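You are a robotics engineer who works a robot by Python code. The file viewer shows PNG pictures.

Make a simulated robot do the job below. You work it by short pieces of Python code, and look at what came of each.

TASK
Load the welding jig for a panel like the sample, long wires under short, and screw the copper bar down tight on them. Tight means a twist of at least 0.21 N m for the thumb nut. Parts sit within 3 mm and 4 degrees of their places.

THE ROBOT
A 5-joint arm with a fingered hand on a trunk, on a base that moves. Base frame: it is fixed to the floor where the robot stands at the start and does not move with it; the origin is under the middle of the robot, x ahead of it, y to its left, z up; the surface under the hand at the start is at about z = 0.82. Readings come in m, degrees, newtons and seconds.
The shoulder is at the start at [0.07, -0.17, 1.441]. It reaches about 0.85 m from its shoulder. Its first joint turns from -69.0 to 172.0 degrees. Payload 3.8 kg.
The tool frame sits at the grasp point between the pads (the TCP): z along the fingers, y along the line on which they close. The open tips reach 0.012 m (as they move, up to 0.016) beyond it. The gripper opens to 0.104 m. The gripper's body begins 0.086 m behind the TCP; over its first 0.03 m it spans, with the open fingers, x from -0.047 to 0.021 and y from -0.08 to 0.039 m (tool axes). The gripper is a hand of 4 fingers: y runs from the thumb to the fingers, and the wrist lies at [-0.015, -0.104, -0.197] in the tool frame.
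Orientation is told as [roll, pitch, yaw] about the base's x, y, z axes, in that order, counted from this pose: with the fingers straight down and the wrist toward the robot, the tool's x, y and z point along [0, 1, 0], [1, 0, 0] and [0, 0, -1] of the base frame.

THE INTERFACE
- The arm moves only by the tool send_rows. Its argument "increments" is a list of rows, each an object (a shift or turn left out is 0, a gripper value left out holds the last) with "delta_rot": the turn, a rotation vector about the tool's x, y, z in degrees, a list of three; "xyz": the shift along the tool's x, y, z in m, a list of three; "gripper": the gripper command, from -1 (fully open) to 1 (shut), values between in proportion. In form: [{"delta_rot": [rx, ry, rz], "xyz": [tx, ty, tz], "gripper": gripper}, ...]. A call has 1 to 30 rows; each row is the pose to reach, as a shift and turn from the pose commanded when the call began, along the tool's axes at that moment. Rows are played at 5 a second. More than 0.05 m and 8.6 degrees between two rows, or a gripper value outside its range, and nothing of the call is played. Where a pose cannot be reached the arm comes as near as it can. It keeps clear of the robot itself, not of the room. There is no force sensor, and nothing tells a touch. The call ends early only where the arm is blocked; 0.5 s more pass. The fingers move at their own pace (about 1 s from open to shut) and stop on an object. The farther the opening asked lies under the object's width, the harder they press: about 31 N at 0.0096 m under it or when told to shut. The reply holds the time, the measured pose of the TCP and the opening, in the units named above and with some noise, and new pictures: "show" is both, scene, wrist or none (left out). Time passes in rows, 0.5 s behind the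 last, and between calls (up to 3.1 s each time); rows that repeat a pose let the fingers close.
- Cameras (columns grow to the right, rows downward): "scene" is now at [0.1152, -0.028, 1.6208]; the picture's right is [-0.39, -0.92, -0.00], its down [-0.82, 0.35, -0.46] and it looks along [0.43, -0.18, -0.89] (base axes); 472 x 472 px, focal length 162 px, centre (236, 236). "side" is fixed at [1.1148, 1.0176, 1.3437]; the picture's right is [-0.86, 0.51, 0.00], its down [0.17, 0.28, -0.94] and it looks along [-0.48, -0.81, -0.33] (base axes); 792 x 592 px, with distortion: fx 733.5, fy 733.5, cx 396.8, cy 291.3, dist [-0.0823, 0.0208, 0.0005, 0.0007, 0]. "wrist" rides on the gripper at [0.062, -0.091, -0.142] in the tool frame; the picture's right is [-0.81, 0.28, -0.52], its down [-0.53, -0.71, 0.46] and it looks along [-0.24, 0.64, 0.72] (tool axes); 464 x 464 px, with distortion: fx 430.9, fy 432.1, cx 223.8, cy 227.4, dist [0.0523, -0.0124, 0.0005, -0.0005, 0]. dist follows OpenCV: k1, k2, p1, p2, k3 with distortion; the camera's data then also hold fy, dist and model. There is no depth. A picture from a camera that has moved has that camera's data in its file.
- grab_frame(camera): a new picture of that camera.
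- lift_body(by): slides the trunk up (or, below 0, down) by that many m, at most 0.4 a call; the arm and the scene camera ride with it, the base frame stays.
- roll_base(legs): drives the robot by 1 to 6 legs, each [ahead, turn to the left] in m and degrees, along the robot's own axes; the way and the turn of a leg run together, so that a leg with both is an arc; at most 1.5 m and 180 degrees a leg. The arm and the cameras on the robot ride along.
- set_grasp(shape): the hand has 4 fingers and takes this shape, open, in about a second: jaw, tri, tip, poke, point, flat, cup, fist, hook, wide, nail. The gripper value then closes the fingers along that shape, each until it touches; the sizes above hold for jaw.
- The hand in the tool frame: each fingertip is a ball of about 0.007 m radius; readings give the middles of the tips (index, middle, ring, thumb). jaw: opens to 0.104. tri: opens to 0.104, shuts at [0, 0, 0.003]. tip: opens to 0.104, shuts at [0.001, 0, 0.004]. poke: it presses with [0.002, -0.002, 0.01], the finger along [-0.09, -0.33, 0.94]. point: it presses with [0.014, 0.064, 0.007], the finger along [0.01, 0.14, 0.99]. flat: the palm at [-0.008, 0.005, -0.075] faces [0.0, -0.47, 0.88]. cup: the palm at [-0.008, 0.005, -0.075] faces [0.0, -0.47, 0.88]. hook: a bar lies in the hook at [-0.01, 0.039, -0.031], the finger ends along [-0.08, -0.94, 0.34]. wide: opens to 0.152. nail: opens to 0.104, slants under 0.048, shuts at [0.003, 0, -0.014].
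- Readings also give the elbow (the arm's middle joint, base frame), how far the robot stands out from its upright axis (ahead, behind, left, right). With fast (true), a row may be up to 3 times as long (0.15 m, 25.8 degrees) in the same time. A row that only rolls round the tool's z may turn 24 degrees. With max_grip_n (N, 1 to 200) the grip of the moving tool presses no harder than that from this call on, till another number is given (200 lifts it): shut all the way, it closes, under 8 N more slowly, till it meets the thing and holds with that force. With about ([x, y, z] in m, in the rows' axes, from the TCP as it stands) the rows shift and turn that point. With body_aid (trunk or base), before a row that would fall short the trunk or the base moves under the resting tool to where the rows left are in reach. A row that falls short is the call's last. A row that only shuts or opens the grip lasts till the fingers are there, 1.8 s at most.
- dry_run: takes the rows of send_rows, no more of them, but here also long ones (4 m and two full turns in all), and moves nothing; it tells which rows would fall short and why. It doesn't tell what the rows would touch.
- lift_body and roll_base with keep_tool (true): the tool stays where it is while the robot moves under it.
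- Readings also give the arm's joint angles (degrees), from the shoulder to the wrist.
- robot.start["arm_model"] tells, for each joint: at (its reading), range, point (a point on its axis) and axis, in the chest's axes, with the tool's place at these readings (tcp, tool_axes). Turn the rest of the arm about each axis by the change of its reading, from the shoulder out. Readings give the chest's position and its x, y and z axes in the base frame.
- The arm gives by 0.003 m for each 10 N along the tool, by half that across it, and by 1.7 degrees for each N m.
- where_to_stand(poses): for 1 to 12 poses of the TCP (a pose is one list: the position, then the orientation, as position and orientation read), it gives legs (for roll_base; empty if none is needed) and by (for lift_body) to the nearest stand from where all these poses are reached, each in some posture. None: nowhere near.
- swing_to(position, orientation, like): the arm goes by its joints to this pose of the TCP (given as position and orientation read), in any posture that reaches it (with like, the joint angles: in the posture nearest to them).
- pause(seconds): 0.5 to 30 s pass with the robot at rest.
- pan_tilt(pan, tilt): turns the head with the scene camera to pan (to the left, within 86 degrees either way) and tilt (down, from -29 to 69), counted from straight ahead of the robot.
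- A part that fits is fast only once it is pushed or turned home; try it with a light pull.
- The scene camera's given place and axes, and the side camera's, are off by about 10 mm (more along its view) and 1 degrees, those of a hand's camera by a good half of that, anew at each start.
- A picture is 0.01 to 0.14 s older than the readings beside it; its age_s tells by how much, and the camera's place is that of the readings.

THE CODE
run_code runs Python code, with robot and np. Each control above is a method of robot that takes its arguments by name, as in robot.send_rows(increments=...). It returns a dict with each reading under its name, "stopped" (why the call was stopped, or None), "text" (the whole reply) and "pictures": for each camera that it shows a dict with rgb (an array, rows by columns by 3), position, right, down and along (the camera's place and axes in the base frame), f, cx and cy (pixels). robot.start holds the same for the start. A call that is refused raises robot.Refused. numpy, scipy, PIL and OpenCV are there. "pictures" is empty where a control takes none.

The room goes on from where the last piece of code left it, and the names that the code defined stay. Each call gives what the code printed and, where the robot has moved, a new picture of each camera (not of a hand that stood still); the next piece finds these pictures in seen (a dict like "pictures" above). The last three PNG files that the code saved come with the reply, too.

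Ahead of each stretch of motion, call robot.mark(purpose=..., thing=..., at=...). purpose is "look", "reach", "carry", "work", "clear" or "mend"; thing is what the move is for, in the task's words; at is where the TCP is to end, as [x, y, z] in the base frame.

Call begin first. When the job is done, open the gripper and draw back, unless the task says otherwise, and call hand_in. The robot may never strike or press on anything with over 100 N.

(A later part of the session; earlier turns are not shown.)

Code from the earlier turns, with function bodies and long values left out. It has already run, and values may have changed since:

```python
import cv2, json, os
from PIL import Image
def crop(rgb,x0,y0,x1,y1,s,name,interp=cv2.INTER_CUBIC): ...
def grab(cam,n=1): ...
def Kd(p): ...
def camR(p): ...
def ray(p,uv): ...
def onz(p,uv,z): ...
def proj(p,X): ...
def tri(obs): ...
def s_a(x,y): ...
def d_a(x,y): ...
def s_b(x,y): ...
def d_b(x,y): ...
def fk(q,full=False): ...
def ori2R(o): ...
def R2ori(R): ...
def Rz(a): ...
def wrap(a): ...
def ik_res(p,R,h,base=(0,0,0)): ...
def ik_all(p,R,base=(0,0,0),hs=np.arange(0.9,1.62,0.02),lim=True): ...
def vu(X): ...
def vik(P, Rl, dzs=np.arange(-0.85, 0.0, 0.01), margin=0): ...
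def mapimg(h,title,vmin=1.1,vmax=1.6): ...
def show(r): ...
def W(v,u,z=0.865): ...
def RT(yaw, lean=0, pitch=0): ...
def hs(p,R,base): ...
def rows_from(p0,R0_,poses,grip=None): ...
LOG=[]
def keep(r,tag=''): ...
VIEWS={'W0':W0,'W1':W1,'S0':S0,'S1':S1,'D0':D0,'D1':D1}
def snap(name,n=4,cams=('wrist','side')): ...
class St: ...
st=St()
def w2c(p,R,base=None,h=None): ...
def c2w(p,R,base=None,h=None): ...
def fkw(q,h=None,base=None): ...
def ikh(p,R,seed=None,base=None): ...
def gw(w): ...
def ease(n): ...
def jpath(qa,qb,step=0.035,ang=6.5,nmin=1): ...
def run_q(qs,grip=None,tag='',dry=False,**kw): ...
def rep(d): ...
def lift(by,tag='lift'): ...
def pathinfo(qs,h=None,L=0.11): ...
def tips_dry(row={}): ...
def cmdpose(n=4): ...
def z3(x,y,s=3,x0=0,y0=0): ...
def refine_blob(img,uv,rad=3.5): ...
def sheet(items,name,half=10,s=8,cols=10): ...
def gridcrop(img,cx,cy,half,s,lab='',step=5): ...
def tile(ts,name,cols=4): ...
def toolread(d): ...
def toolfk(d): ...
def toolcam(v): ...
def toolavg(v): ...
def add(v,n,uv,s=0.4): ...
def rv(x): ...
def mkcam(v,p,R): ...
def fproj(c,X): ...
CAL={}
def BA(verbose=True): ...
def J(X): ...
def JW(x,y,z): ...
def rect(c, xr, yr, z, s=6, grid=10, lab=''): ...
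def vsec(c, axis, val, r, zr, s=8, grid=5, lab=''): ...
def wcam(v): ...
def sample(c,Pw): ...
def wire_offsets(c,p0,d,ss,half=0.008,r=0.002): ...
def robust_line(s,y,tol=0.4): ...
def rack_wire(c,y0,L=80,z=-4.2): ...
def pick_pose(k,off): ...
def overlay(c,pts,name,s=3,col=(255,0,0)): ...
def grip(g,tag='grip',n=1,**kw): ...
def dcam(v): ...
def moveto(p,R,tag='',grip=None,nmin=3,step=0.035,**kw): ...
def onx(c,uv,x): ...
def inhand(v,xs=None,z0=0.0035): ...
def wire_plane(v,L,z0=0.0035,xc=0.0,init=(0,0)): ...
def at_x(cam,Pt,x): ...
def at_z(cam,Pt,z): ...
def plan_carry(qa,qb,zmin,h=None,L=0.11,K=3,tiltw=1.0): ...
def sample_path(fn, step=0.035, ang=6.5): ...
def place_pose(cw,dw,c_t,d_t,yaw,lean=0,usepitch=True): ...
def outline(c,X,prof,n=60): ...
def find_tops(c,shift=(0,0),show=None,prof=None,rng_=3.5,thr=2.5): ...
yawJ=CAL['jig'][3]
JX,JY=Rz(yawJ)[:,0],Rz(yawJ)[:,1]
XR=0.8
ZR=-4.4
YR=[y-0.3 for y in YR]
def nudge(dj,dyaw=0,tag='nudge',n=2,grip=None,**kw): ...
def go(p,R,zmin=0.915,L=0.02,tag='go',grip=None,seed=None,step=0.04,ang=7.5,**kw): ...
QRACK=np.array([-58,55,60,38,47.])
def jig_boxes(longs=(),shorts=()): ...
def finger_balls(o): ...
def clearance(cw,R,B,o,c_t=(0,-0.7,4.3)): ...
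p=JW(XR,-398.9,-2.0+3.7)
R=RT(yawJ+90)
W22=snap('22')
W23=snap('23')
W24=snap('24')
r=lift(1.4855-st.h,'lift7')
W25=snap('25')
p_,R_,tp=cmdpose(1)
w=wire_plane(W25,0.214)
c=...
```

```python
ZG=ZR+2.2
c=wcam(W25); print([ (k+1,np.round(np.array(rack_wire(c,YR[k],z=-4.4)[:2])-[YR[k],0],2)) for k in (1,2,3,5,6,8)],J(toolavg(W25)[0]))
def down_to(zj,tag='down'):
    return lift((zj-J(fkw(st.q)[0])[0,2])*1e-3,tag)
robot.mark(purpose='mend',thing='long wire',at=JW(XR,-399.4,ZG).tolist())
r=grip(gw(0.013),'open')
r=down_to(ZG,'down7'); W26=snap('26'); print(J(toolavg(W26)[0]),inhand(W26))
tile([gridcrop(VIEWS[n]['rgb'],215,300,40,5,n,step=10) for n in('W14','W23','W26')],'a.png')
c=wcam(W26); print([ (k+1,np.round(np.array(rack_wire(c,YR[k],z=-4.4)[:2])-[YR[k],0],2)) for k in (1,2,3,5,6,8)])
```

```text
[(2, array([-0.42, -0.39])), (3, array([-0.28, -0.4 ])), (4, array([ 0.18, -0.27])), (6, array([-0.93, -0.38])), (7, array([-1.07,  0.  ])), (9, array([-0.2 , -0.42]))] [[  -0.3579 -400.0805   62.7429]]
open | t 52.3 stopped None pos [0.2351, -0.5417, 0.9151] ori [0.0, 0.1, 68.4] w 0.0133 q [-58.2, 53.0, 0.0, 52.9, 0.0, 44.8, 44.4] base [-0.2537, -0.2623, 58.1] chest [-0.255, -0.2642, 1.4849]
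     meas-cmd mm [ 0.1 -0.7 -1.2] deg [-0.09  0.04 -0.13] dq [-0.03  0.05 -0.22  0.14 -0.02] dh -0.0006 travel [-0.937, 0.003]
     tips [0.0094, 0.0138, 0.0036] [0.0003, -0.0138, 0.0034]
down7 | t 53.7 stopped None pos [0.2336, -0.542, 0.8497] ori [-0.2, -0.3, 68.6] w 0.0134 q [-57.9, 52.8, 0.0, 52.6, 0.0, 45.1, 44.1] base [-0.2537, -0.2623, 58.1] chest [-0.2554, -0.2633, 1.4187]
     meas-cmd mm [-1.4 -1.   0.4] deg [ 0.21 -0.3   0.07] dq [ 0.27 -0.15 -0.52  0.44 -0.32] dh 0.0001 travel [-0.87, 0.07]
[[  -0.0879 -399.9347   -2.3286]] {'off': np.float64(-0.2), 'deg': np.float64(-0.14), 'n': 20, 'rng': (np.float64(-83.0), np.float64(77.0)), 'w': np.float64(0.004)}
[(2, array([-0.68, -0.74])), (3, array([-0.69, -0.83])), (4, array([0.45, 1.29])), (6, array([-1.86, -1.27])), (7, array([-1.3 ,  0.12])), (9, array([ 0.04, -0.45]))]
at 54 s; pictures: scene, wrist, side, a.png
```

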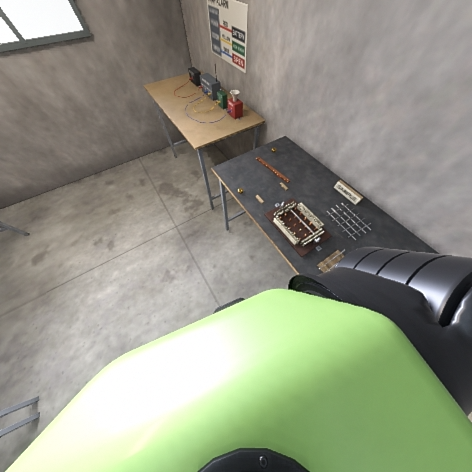

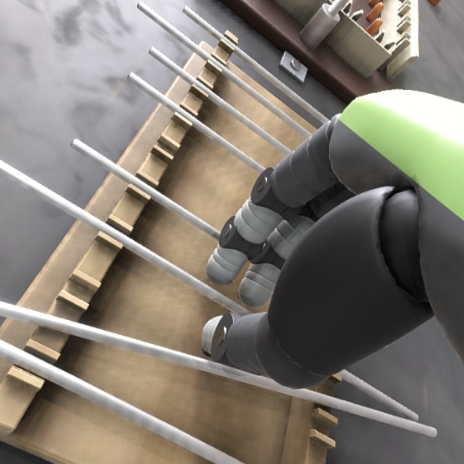

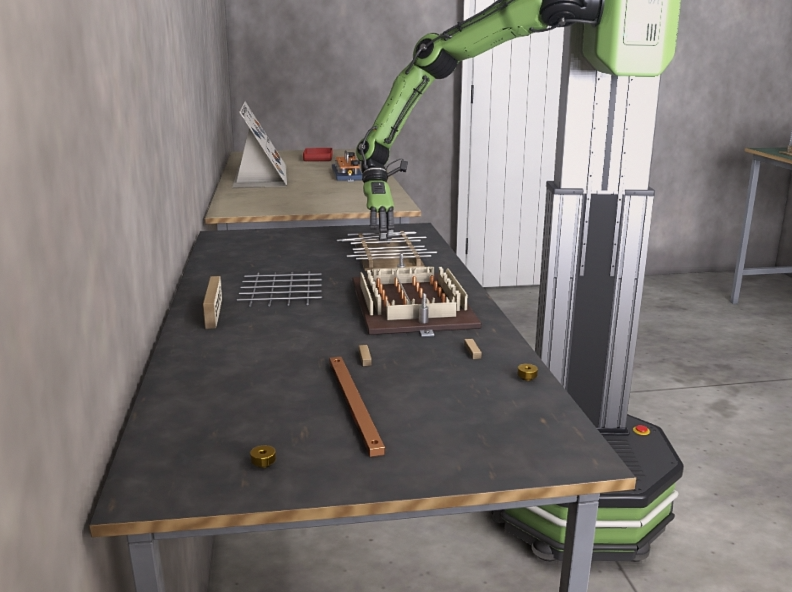

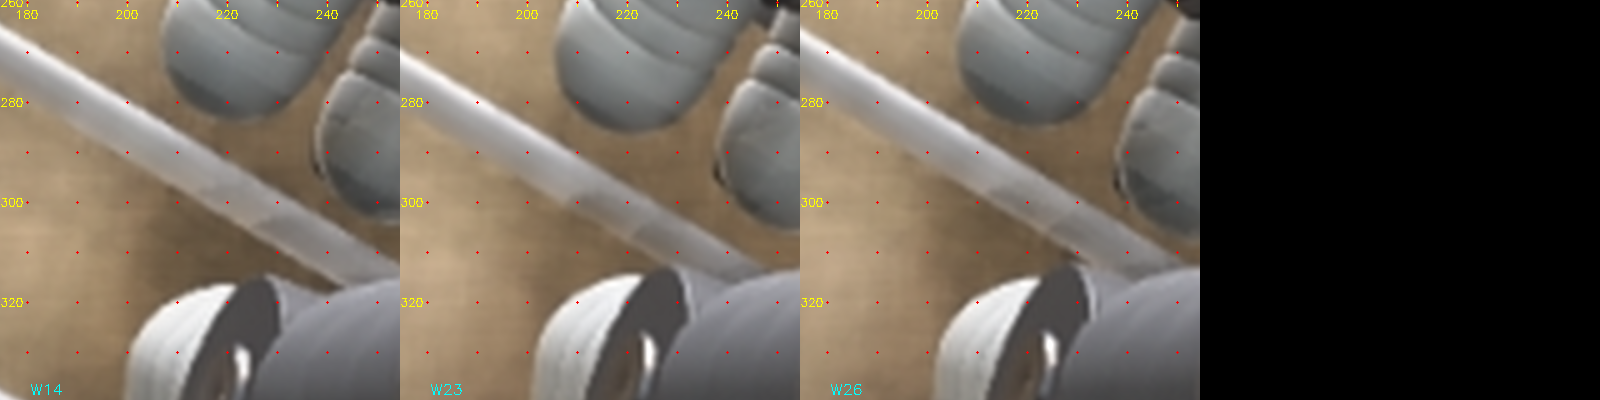

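```python
def hold_report(v0,v1,L,z_rack=2.3,xc=0.0):
    w=wire_plane(v0,L,xc=xc); e0=at_z(w['cam'],w['far'],z_rack*1e-3); print('on rack: far end',e0*1e3,'grip',at_z(w['cam'],w['P'](0),z_rack*1e-3)*1e3,w['n'])
    w=wire_plane(v1,L,xc=xc); e1=at_x(w['cam'],w['far'],e0[0]); print('in hand: far end',e1*1e3,'line',w['co'],w['n'],[np.round(at_z(w['cam'],w['P'](0),z*1e-3)[1]*1e3,2) for z in(1,2,3,4)])
    return e0,e1,w
r=grip(1,'pinch',max_grip_n=5); W27=snap('27'); print(inhand(W27))
robot.mark(purpose='carry',thing='long wire',at=JW(57,0,22).tolist())
r=lift(1.4855-st.h,'lift7'); print(r['fingertips']); W28=snap('28'); print(inhand(W28))
overlay(mkcam(W28,CAL['mp'],CAL['mR']),[[x*1e-3,0,0.0035] for x in np.arange(-107,108,10.7)],'a.png')
crop(VIEWS['D28']['rgb'],330,190,460,270,8,'b.png',cv2.INTER_LANCZOS4)
e0,e1,w=hold_report(W26,W28,0.214)
```

```text
pinch | t 55.0 stopped None pos [0.2351, -0.5418, 0.8487] ori [-0.2, 0.0, 68.5] w 0.0007 q [-58.0, 52.8, 0.0, 52.9, 0.0, 44.6, 44.2] base [-0.2537, -0.2623, 58.1] chest [-0.2549, -0.2626, 1.4194]
     meas-cmd mm [ 0.1 -0.8 -0.6] deg [-0.07 -0.19 -0.03] dq [ 0.17 -0.15 -0.22 -0.06 -0.22] dh 0.0008 travel [-0.87, 0.07]
     tips [0.0083, 0.0067, 0.0044] [0.0003, -0.0087, 0.0017]
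{'off': np.float64(-0.62), 'deg': np.float64(-0.46), 'n': 23, 'rng': (np.float64(-83.0), np.float64(89.0)), 'w': np.float64(0.0035)}
lift7 | t 56.5 stopped None pos [0.2344, -0.5413, 0.9156] ori [-0.1, 0.1, 68.5] w 0.0006 q [-58.1, 52.9, 0.0, 53.0, 0.0, 44.6, 44.3] base [-0.2537, -0.2623, 58.1] chest [-0.2556, -0.2642, 1.4843]
     meas-cmd mm [-0.6 -0.3 -0.7] deg [-0.13 -0.06 -0.03] dq [ 0.07 -0.05 -0.12 -0.06 -0.12] dh -0.0012 travel [-0.937, 0.003]
[[0.0083, 0.0067, 0.0044], [-0.008, 0.0054, 0.0035], [-0.0256, -0.005, -0.0645], [-0.0005, -0.009, 0.0029]]
{'off': np.float64(-0.27), 'deg': np.float64(-1.88), 'n': 27, 'rng': (np.float64(-104.00000000000001), np.float64(89.0)), 'w': np.float64(0.0035)}
on rack: far end [-106.7578   -0.8013    2.3   ] grip [ 0.4685 -0.5137  2.3   ] 19
in hand: far end [-106.7578   -5.595     0.8782] line [-0.0328 -0.2709] 26 [np.float64(-1.28), np.float64(-0.64), np.float64(0.0), np.float64(0.64)]
at 57 s; pictures: scene, wrist, side, a.png, b.png
```

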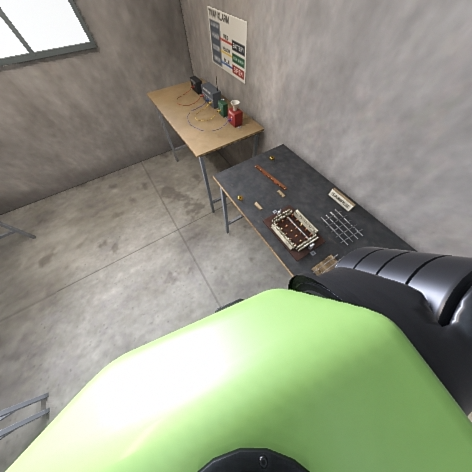

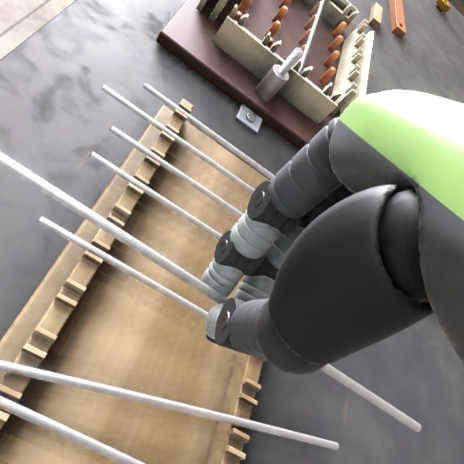

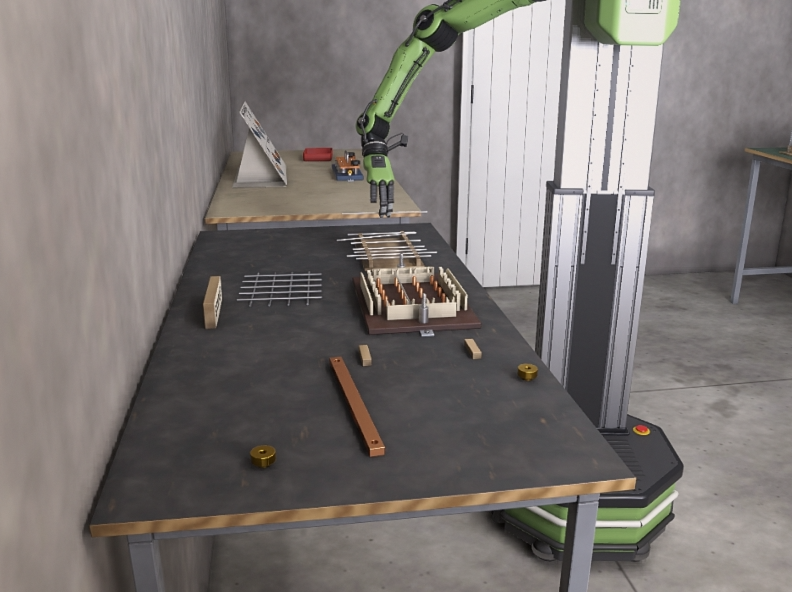

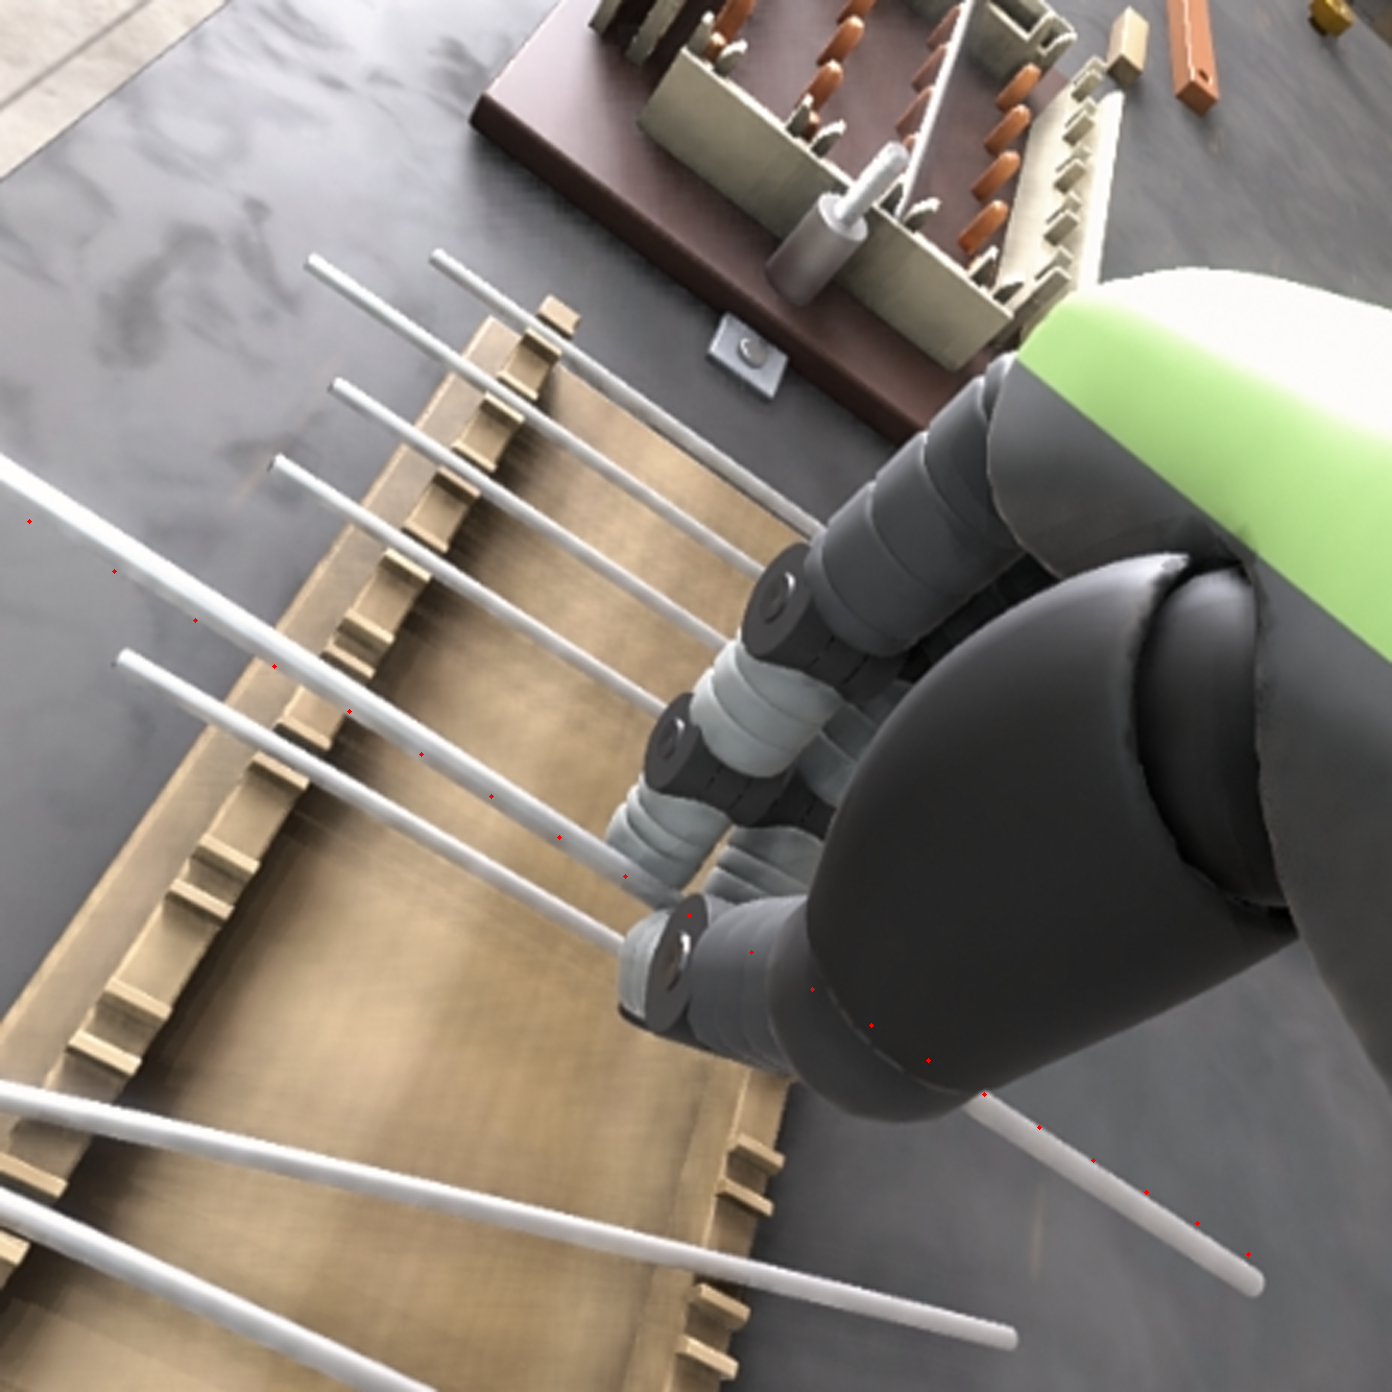

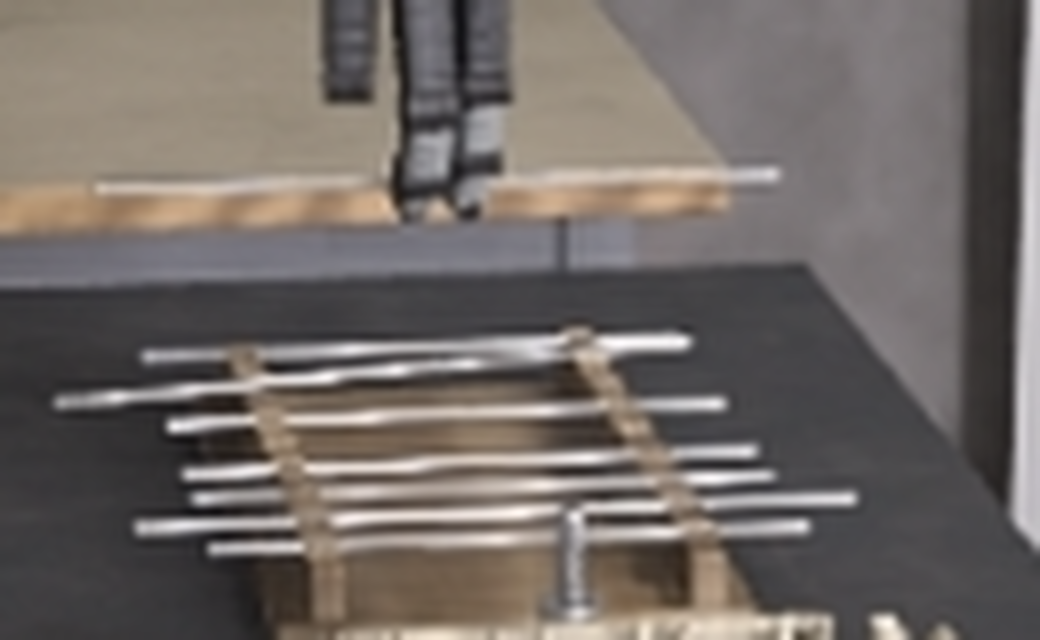

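```python
def side_end(vW,vD,w,uv):
    pT,R=toolavg(vW); d=dcam(vD); o=R.T@(d['position']-pT); v=R.T@ray(d,uv)[0]
    cp=w['cam']['position']; n=np.cross(w['P'](0.1)-cp,w['P'](-0.1)-cp); t=((cp-o)@n)/(v@n); return o+t*v
A=side_end(W28,VIEWS['D28'],w,z3(96,189,8,330,190)); B_=side_end(W28,VIEWS['D28'],w,z3(778,174,8,330,190)); print(A*1e3,B_*1e3,np.linalg.norm(A-B_))
print(at_x(w['cam'],w['far'],-0.1087)*1e3, J(toolavg(W26)[0]))
```

```text
[-106.188    -5.2928    1.3028] [107.162    2.5015   0.4198] 0.21349412985151228
[-108.7      -4.6033    2.4985] [[  -0.0879 -399.9347   -2.3286]]
at 57 s; pictures: none, as the robot has not moved
```

```python
c_t=(A+B_)/2; d_t=B_-A
Bx=jig_boxes((19.05,))
for ln in(0,-5,-10,-15):
    p,R=place_pose(JW(57.15,0,20),JY,c_t,d_t,yawJ,ln)
    print(ln,[next(z for z in np.arange(2,30,.5) if clearance((57.15,0,z),R,Bx,o,c_t*1e3)>0.3) for o in(0,2,3.5)])
QLONG=np.array([2,37,84,-81,82.])
p,R=place_pose(JW(57.15,0,21),JY,c_t,d_t,yawJ,-6); print(J(p),R2ori(R))
hb=go(p,R,zmin=0.922,L=0.11,seed=QLONG,tag='carry7',step=0.035,ang=6.5); print(LOG[-1]['fingertips'])
W29=snap('29'); print(inhand(W29)); w2=wire_plane(W29,0.214); print(at_x(w2['cam'],w2['far'],-0.1075)*1e3,w2['co'],w['co'])
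c=wcam(W29); t=find_tops(c); e=np.array([u-fproj(c,CAL['pt'][n])[0] for n,u in t]); print(len(t),np.median(e,0))
pT,RT_=toolavg(W29); print('tcp',J(pT),'tracked',J(fkw(st.q)[0]),'ends',J(pT+RT_@A),J(pT+RT_@B_))
overlay(c,[JW(x,y,0) for x in(-57.15,-19.05,19.05,57.15) for y in(-76.2,-38.1,0,38.1,76.2)],'a.png')
tile([gridcrop(VIEWS['D29']['rgb'],*fproj(dcam(VIEWS['D29']),pT+RT_@B_)[0],14,20)],'b.png',1); print(fproj(dcam(VIEWS['D29']),pT+RT_@B_))
```

```text
0 [np.float64(22.0), np.float64(24.5), np.float64(25.5)]
-5 [np.float64(21.0), np.float64(23.5), np.float64(24.5)]
-10 [np.float64(20.0), np.float64(23.0), np.float64(23.5)]
-15 [np.float64(19.5), np.float64(22.0), np.float64(22.5)]
[[58.4644 -0.4321 22.0061]] [ -0.4568  -5.9917 -19.3625]
rows 23 min z 0.9199 end [ 0.4745 -0.0146  1.0205] h 1.3385 q [  1.  42.  87. -79.  80.]
carry7 | t 61.6 stopped None pos [0.4338, -0.1909, 1.0196] ori [-0.5, -5.9, -19.2] w 0.001 q [0.9, 42.2, 0.0, 86.6, 0.0, -79.2, 79.9] base [-0.2537, -0.2623, 58.1] chest [-0.2546, -0.2646, 1.4861]
     meas-cmd mm [-0.7  0.3 -0.9] deg [-0.01  0.1   0.16] dq [ 0.03 -0.08 -0.25  0.22 -0.09] dh 0.0006 travel [-0.937, 0.003]
[[0.0094, 0.0061, 0.0039], [-0.008, 0.0054, 0.0035], [-0.0256, -0.005, -0.0645], [-0.0005, -0.009, 0.0029]]
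{'off': np.float64(0.31), 'deg': np.float64(-1.6), 'n': 34, 'rng': (np.float64(-104.00000000000001), np.float64(89.0)), 'w': np.float64(0.004)}
[-107.5      -5.0465    1.8421] [-0.028   0.3175] [-0.0328 -0.2709]
3 [ 0.1824 -0.0703]
tcp [[ 57.9396  -0.6717 167.5159]] tracked [[ 58.4644  -0.4321 168.9748]] ends [[  56.7801 -106.9896  166.6414]] [[ 56.4659 106.5041 166.3812]]
[[391.6837 220.839 ]]
at 62 s; pictures: scene, wrist, side, a.png, b.png
```

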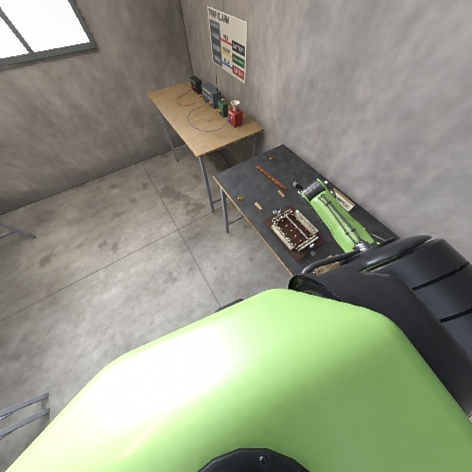

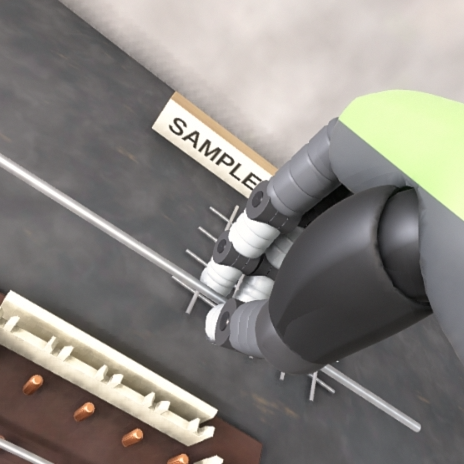

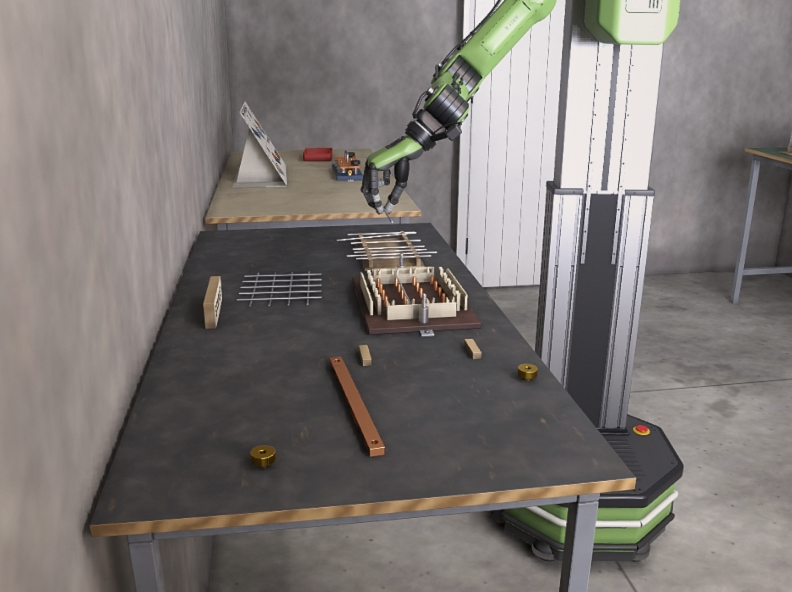

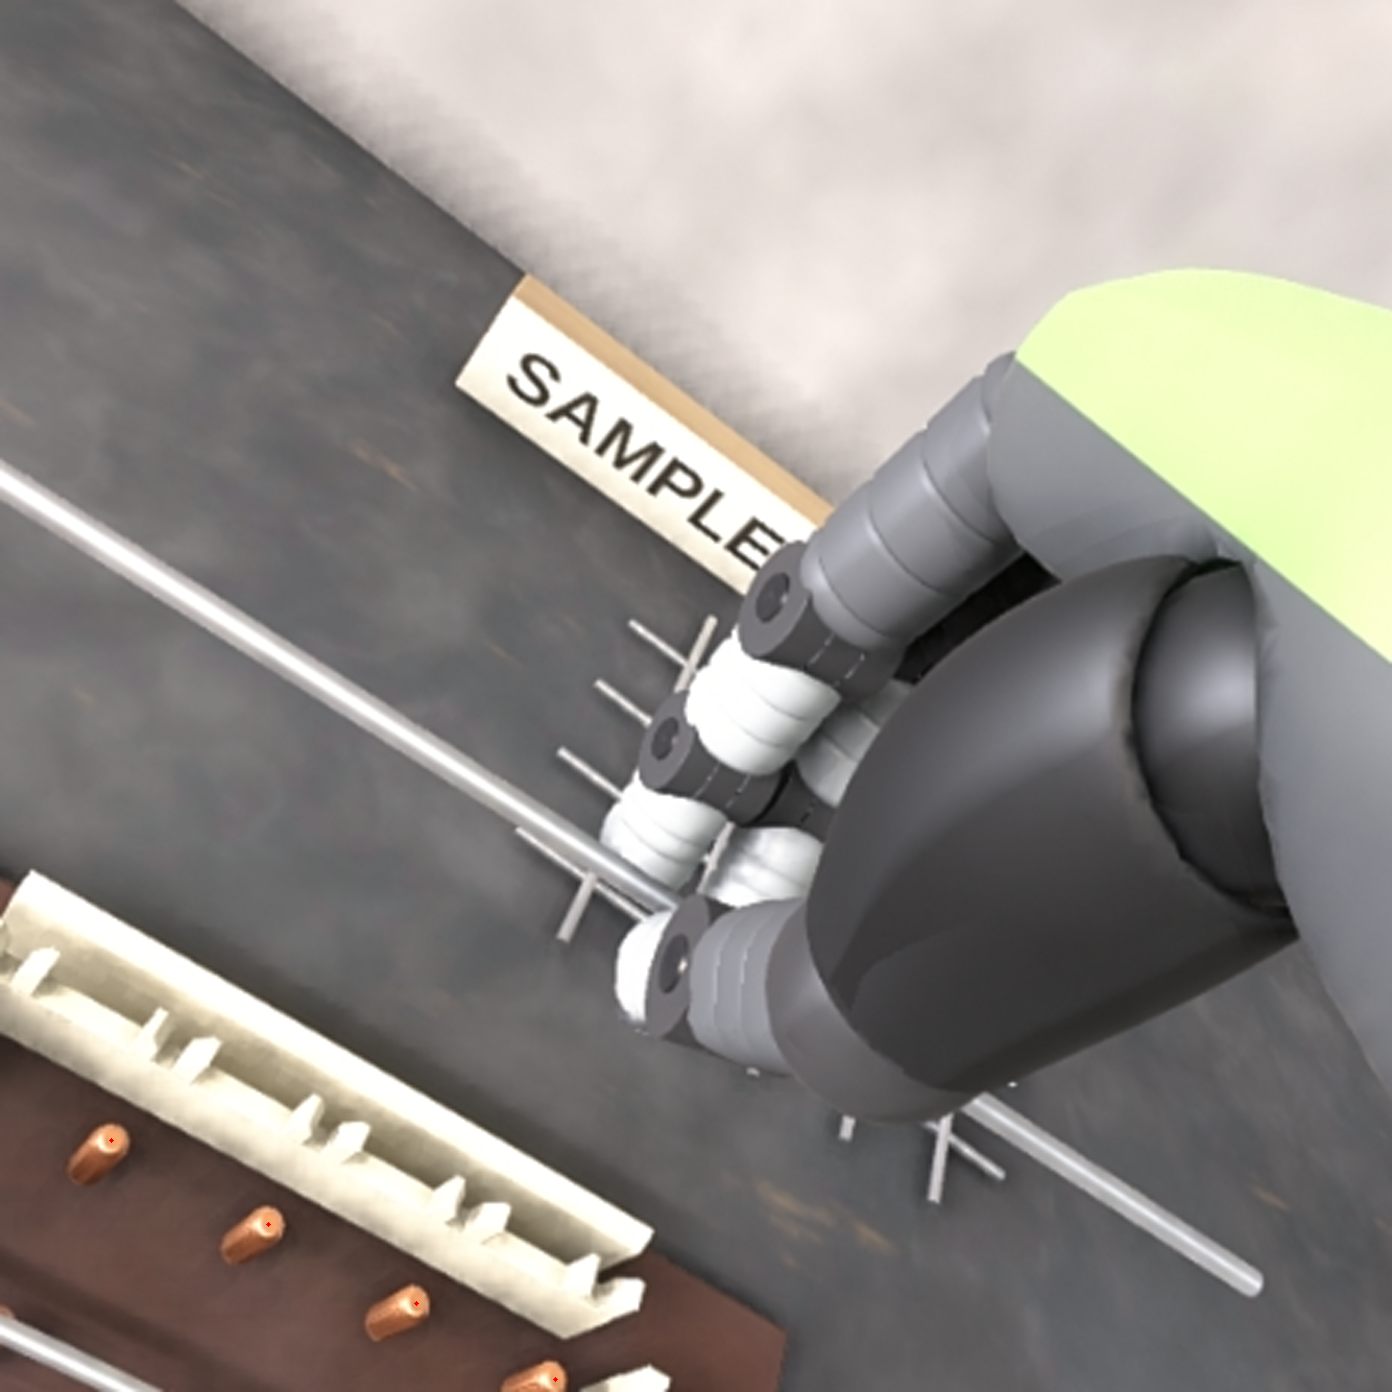

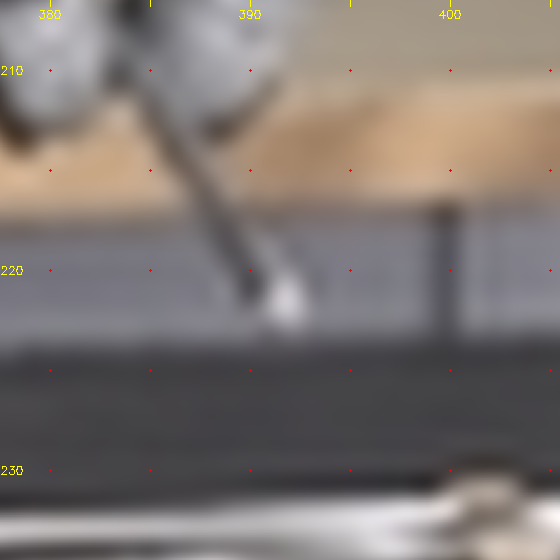

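```python
r=down_to(24,'down'); W30=snap('30'); c=wcam(W30); pT,RT_=toolavg(W30); print('tcp',J(pT),'ends',J(pT+RT_@A),J(pT+RT_@B_),inhand(W30))
t=find_tops(c); e=np.array([u-fproj(c,CAL['pt'][n])[0] for n,u in t]); print(len(t),e)
overlay(c,[JW(57.15,y,22.2) for y in np.arange(-107,108,10.7)],'a.png'); crop(VIEWS['D30']['rgb'],350,220,480,330,9,'b.png',cv2.INTER_LANCZOS4);
```

```text
down | t 63.7 stopped None pos [0.4342, -0.1917, 0.8746] ori [-0.5, -6.1, -19.2] w 0.001 q [0.9, 42.4, 0.0, 86.8, 0.0, -79.4, 79.8] base [-0.2537, -0.2623, 58.1] chest [-0.255, -0.2644, 1.3391]
     meas-cmd mm [-0.3 -0.5 -0.9] deg [-0.08 -0.09  0.16] dq [ 0.03  0.12 -0.05  0.02 -0.19] dh -0.0014 travel [-0.792, 0.148]
tcp [[58.4363 -1.6789 23.1795]] ends [[  57.3947 -107.9983   22.3309]] [[ 56.8513 105.4949  22.009 ]] {'off': np.float64(-0.39), 'deg': np.float64(-2.0), 'n': 19, 'rng': (np.float64(-104.00000000000001), np.float64(74.0)), 'w': np.float64(0.0039000000000000003)}
3 [[1.9744 0.795 ]
 [2.9766 1.5549]
 [3.8501 1.9092]]
at 64 s; pictures: scene, wrist, side, a.png, b.png
```

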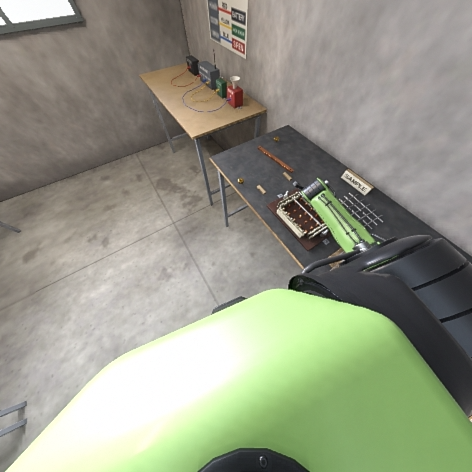

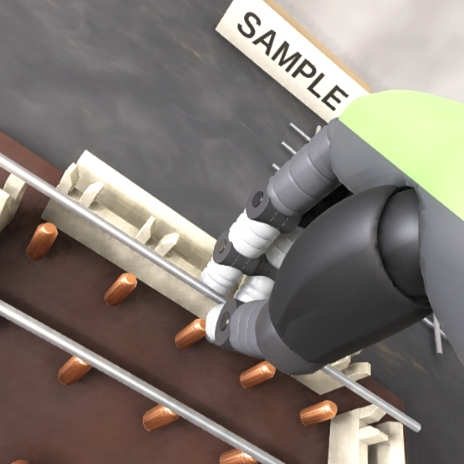

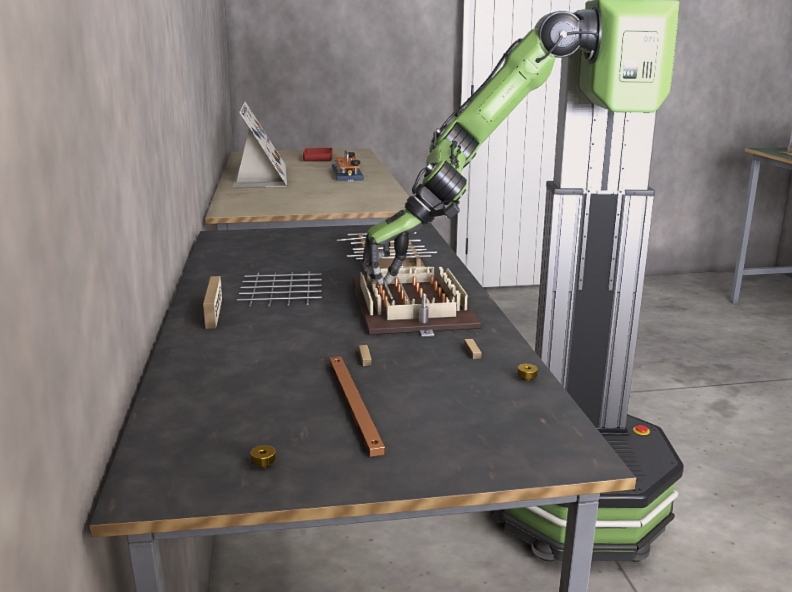

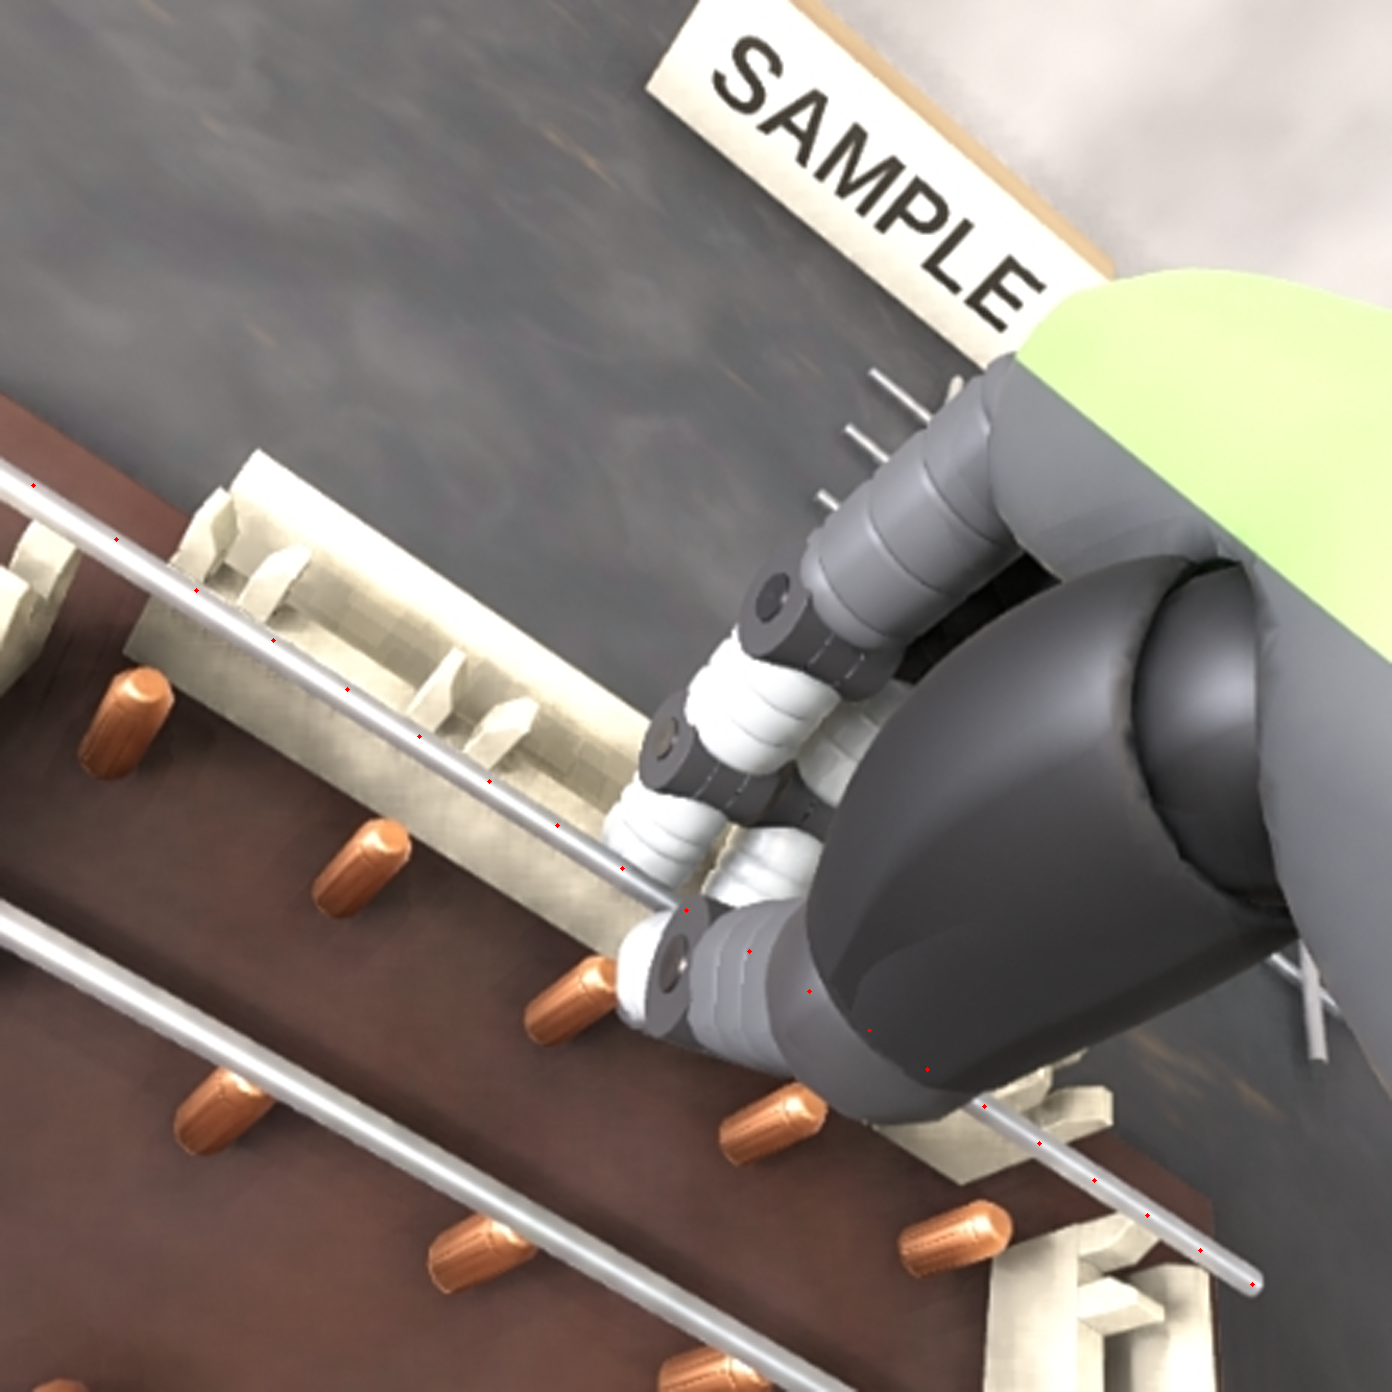

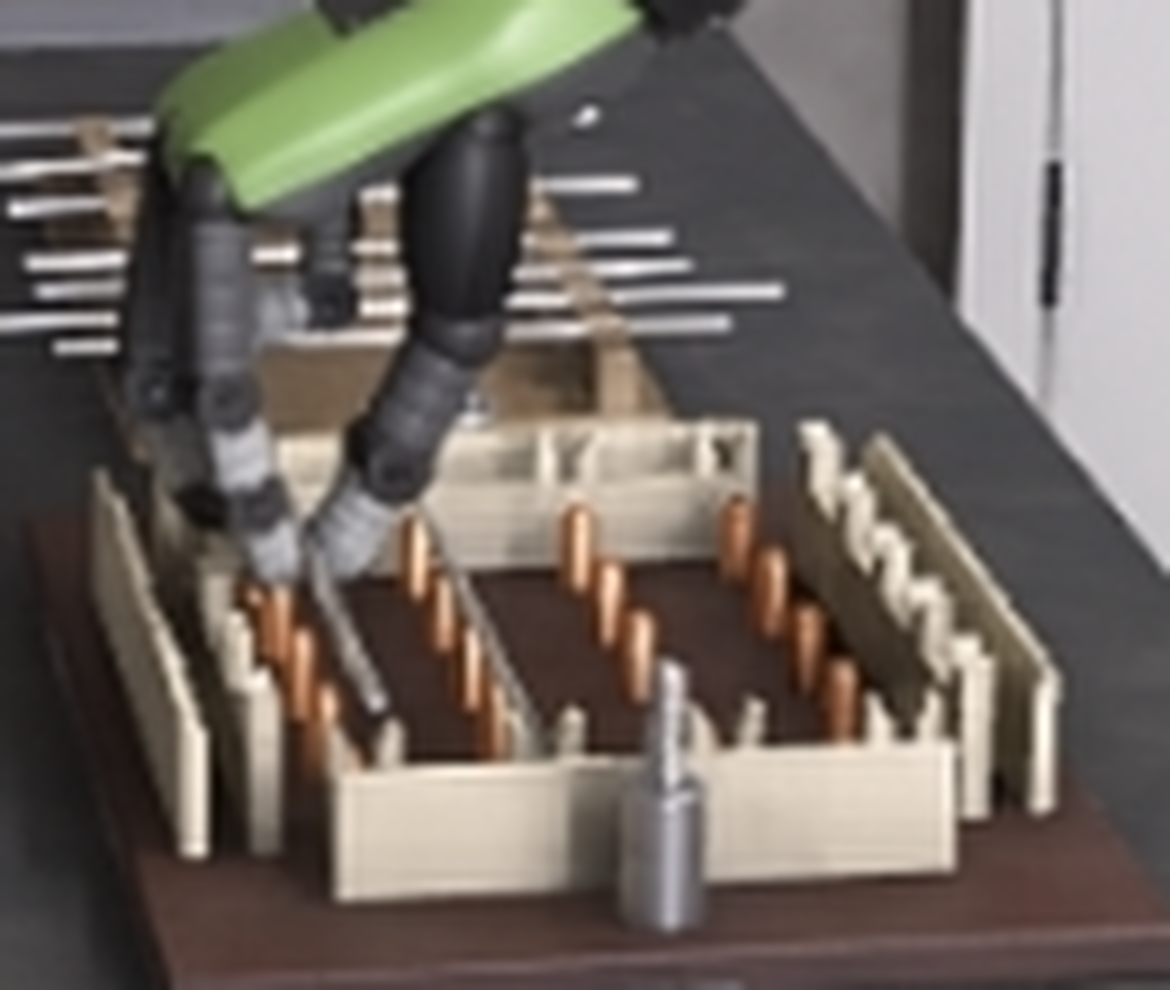

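```python
robot.mark(purpose='clear',thing='long wire',at=JW(58,0,165).tolist())
r=grip(gw(0.009),'release'); W31=snap('31')
overlay(wcam(W31),[JW(57.15,y,2) for y in np.arange(-107,108,10.7)],'a.png'); crop(VIEWS['D31']['rgb'],350,220,480,330,9,'b.png',cv2.INTER_LANCZOS4);
```

```text
release | t 65.2 stopped None pos [0.4337, -0.1915, 0.8744] ori [-0.4, -6.0, -19.2] w 0.0092 q [0.8, 42.3, 0.0, 86.9, 0.0, -79.4, 79.9] base [-0.2537, -0.2623, 58.1] chest [-0.2551, -0.2643, 1.3391]
     meas-cmd mm [-0.8 -0.3 -1.1] deg [ 0.05 -0.03  0.17] dq [-0.07  0.02  0.05  0.02 -0.09] dh -0.0014 travel [-0.792, 0.148]
     tips [0.0087, 0.0112, 0.0041] [-0.0003, -0.0116, 0.0029]
at 65 s; pictures: scene, wrist, side, a.png, b.png
```

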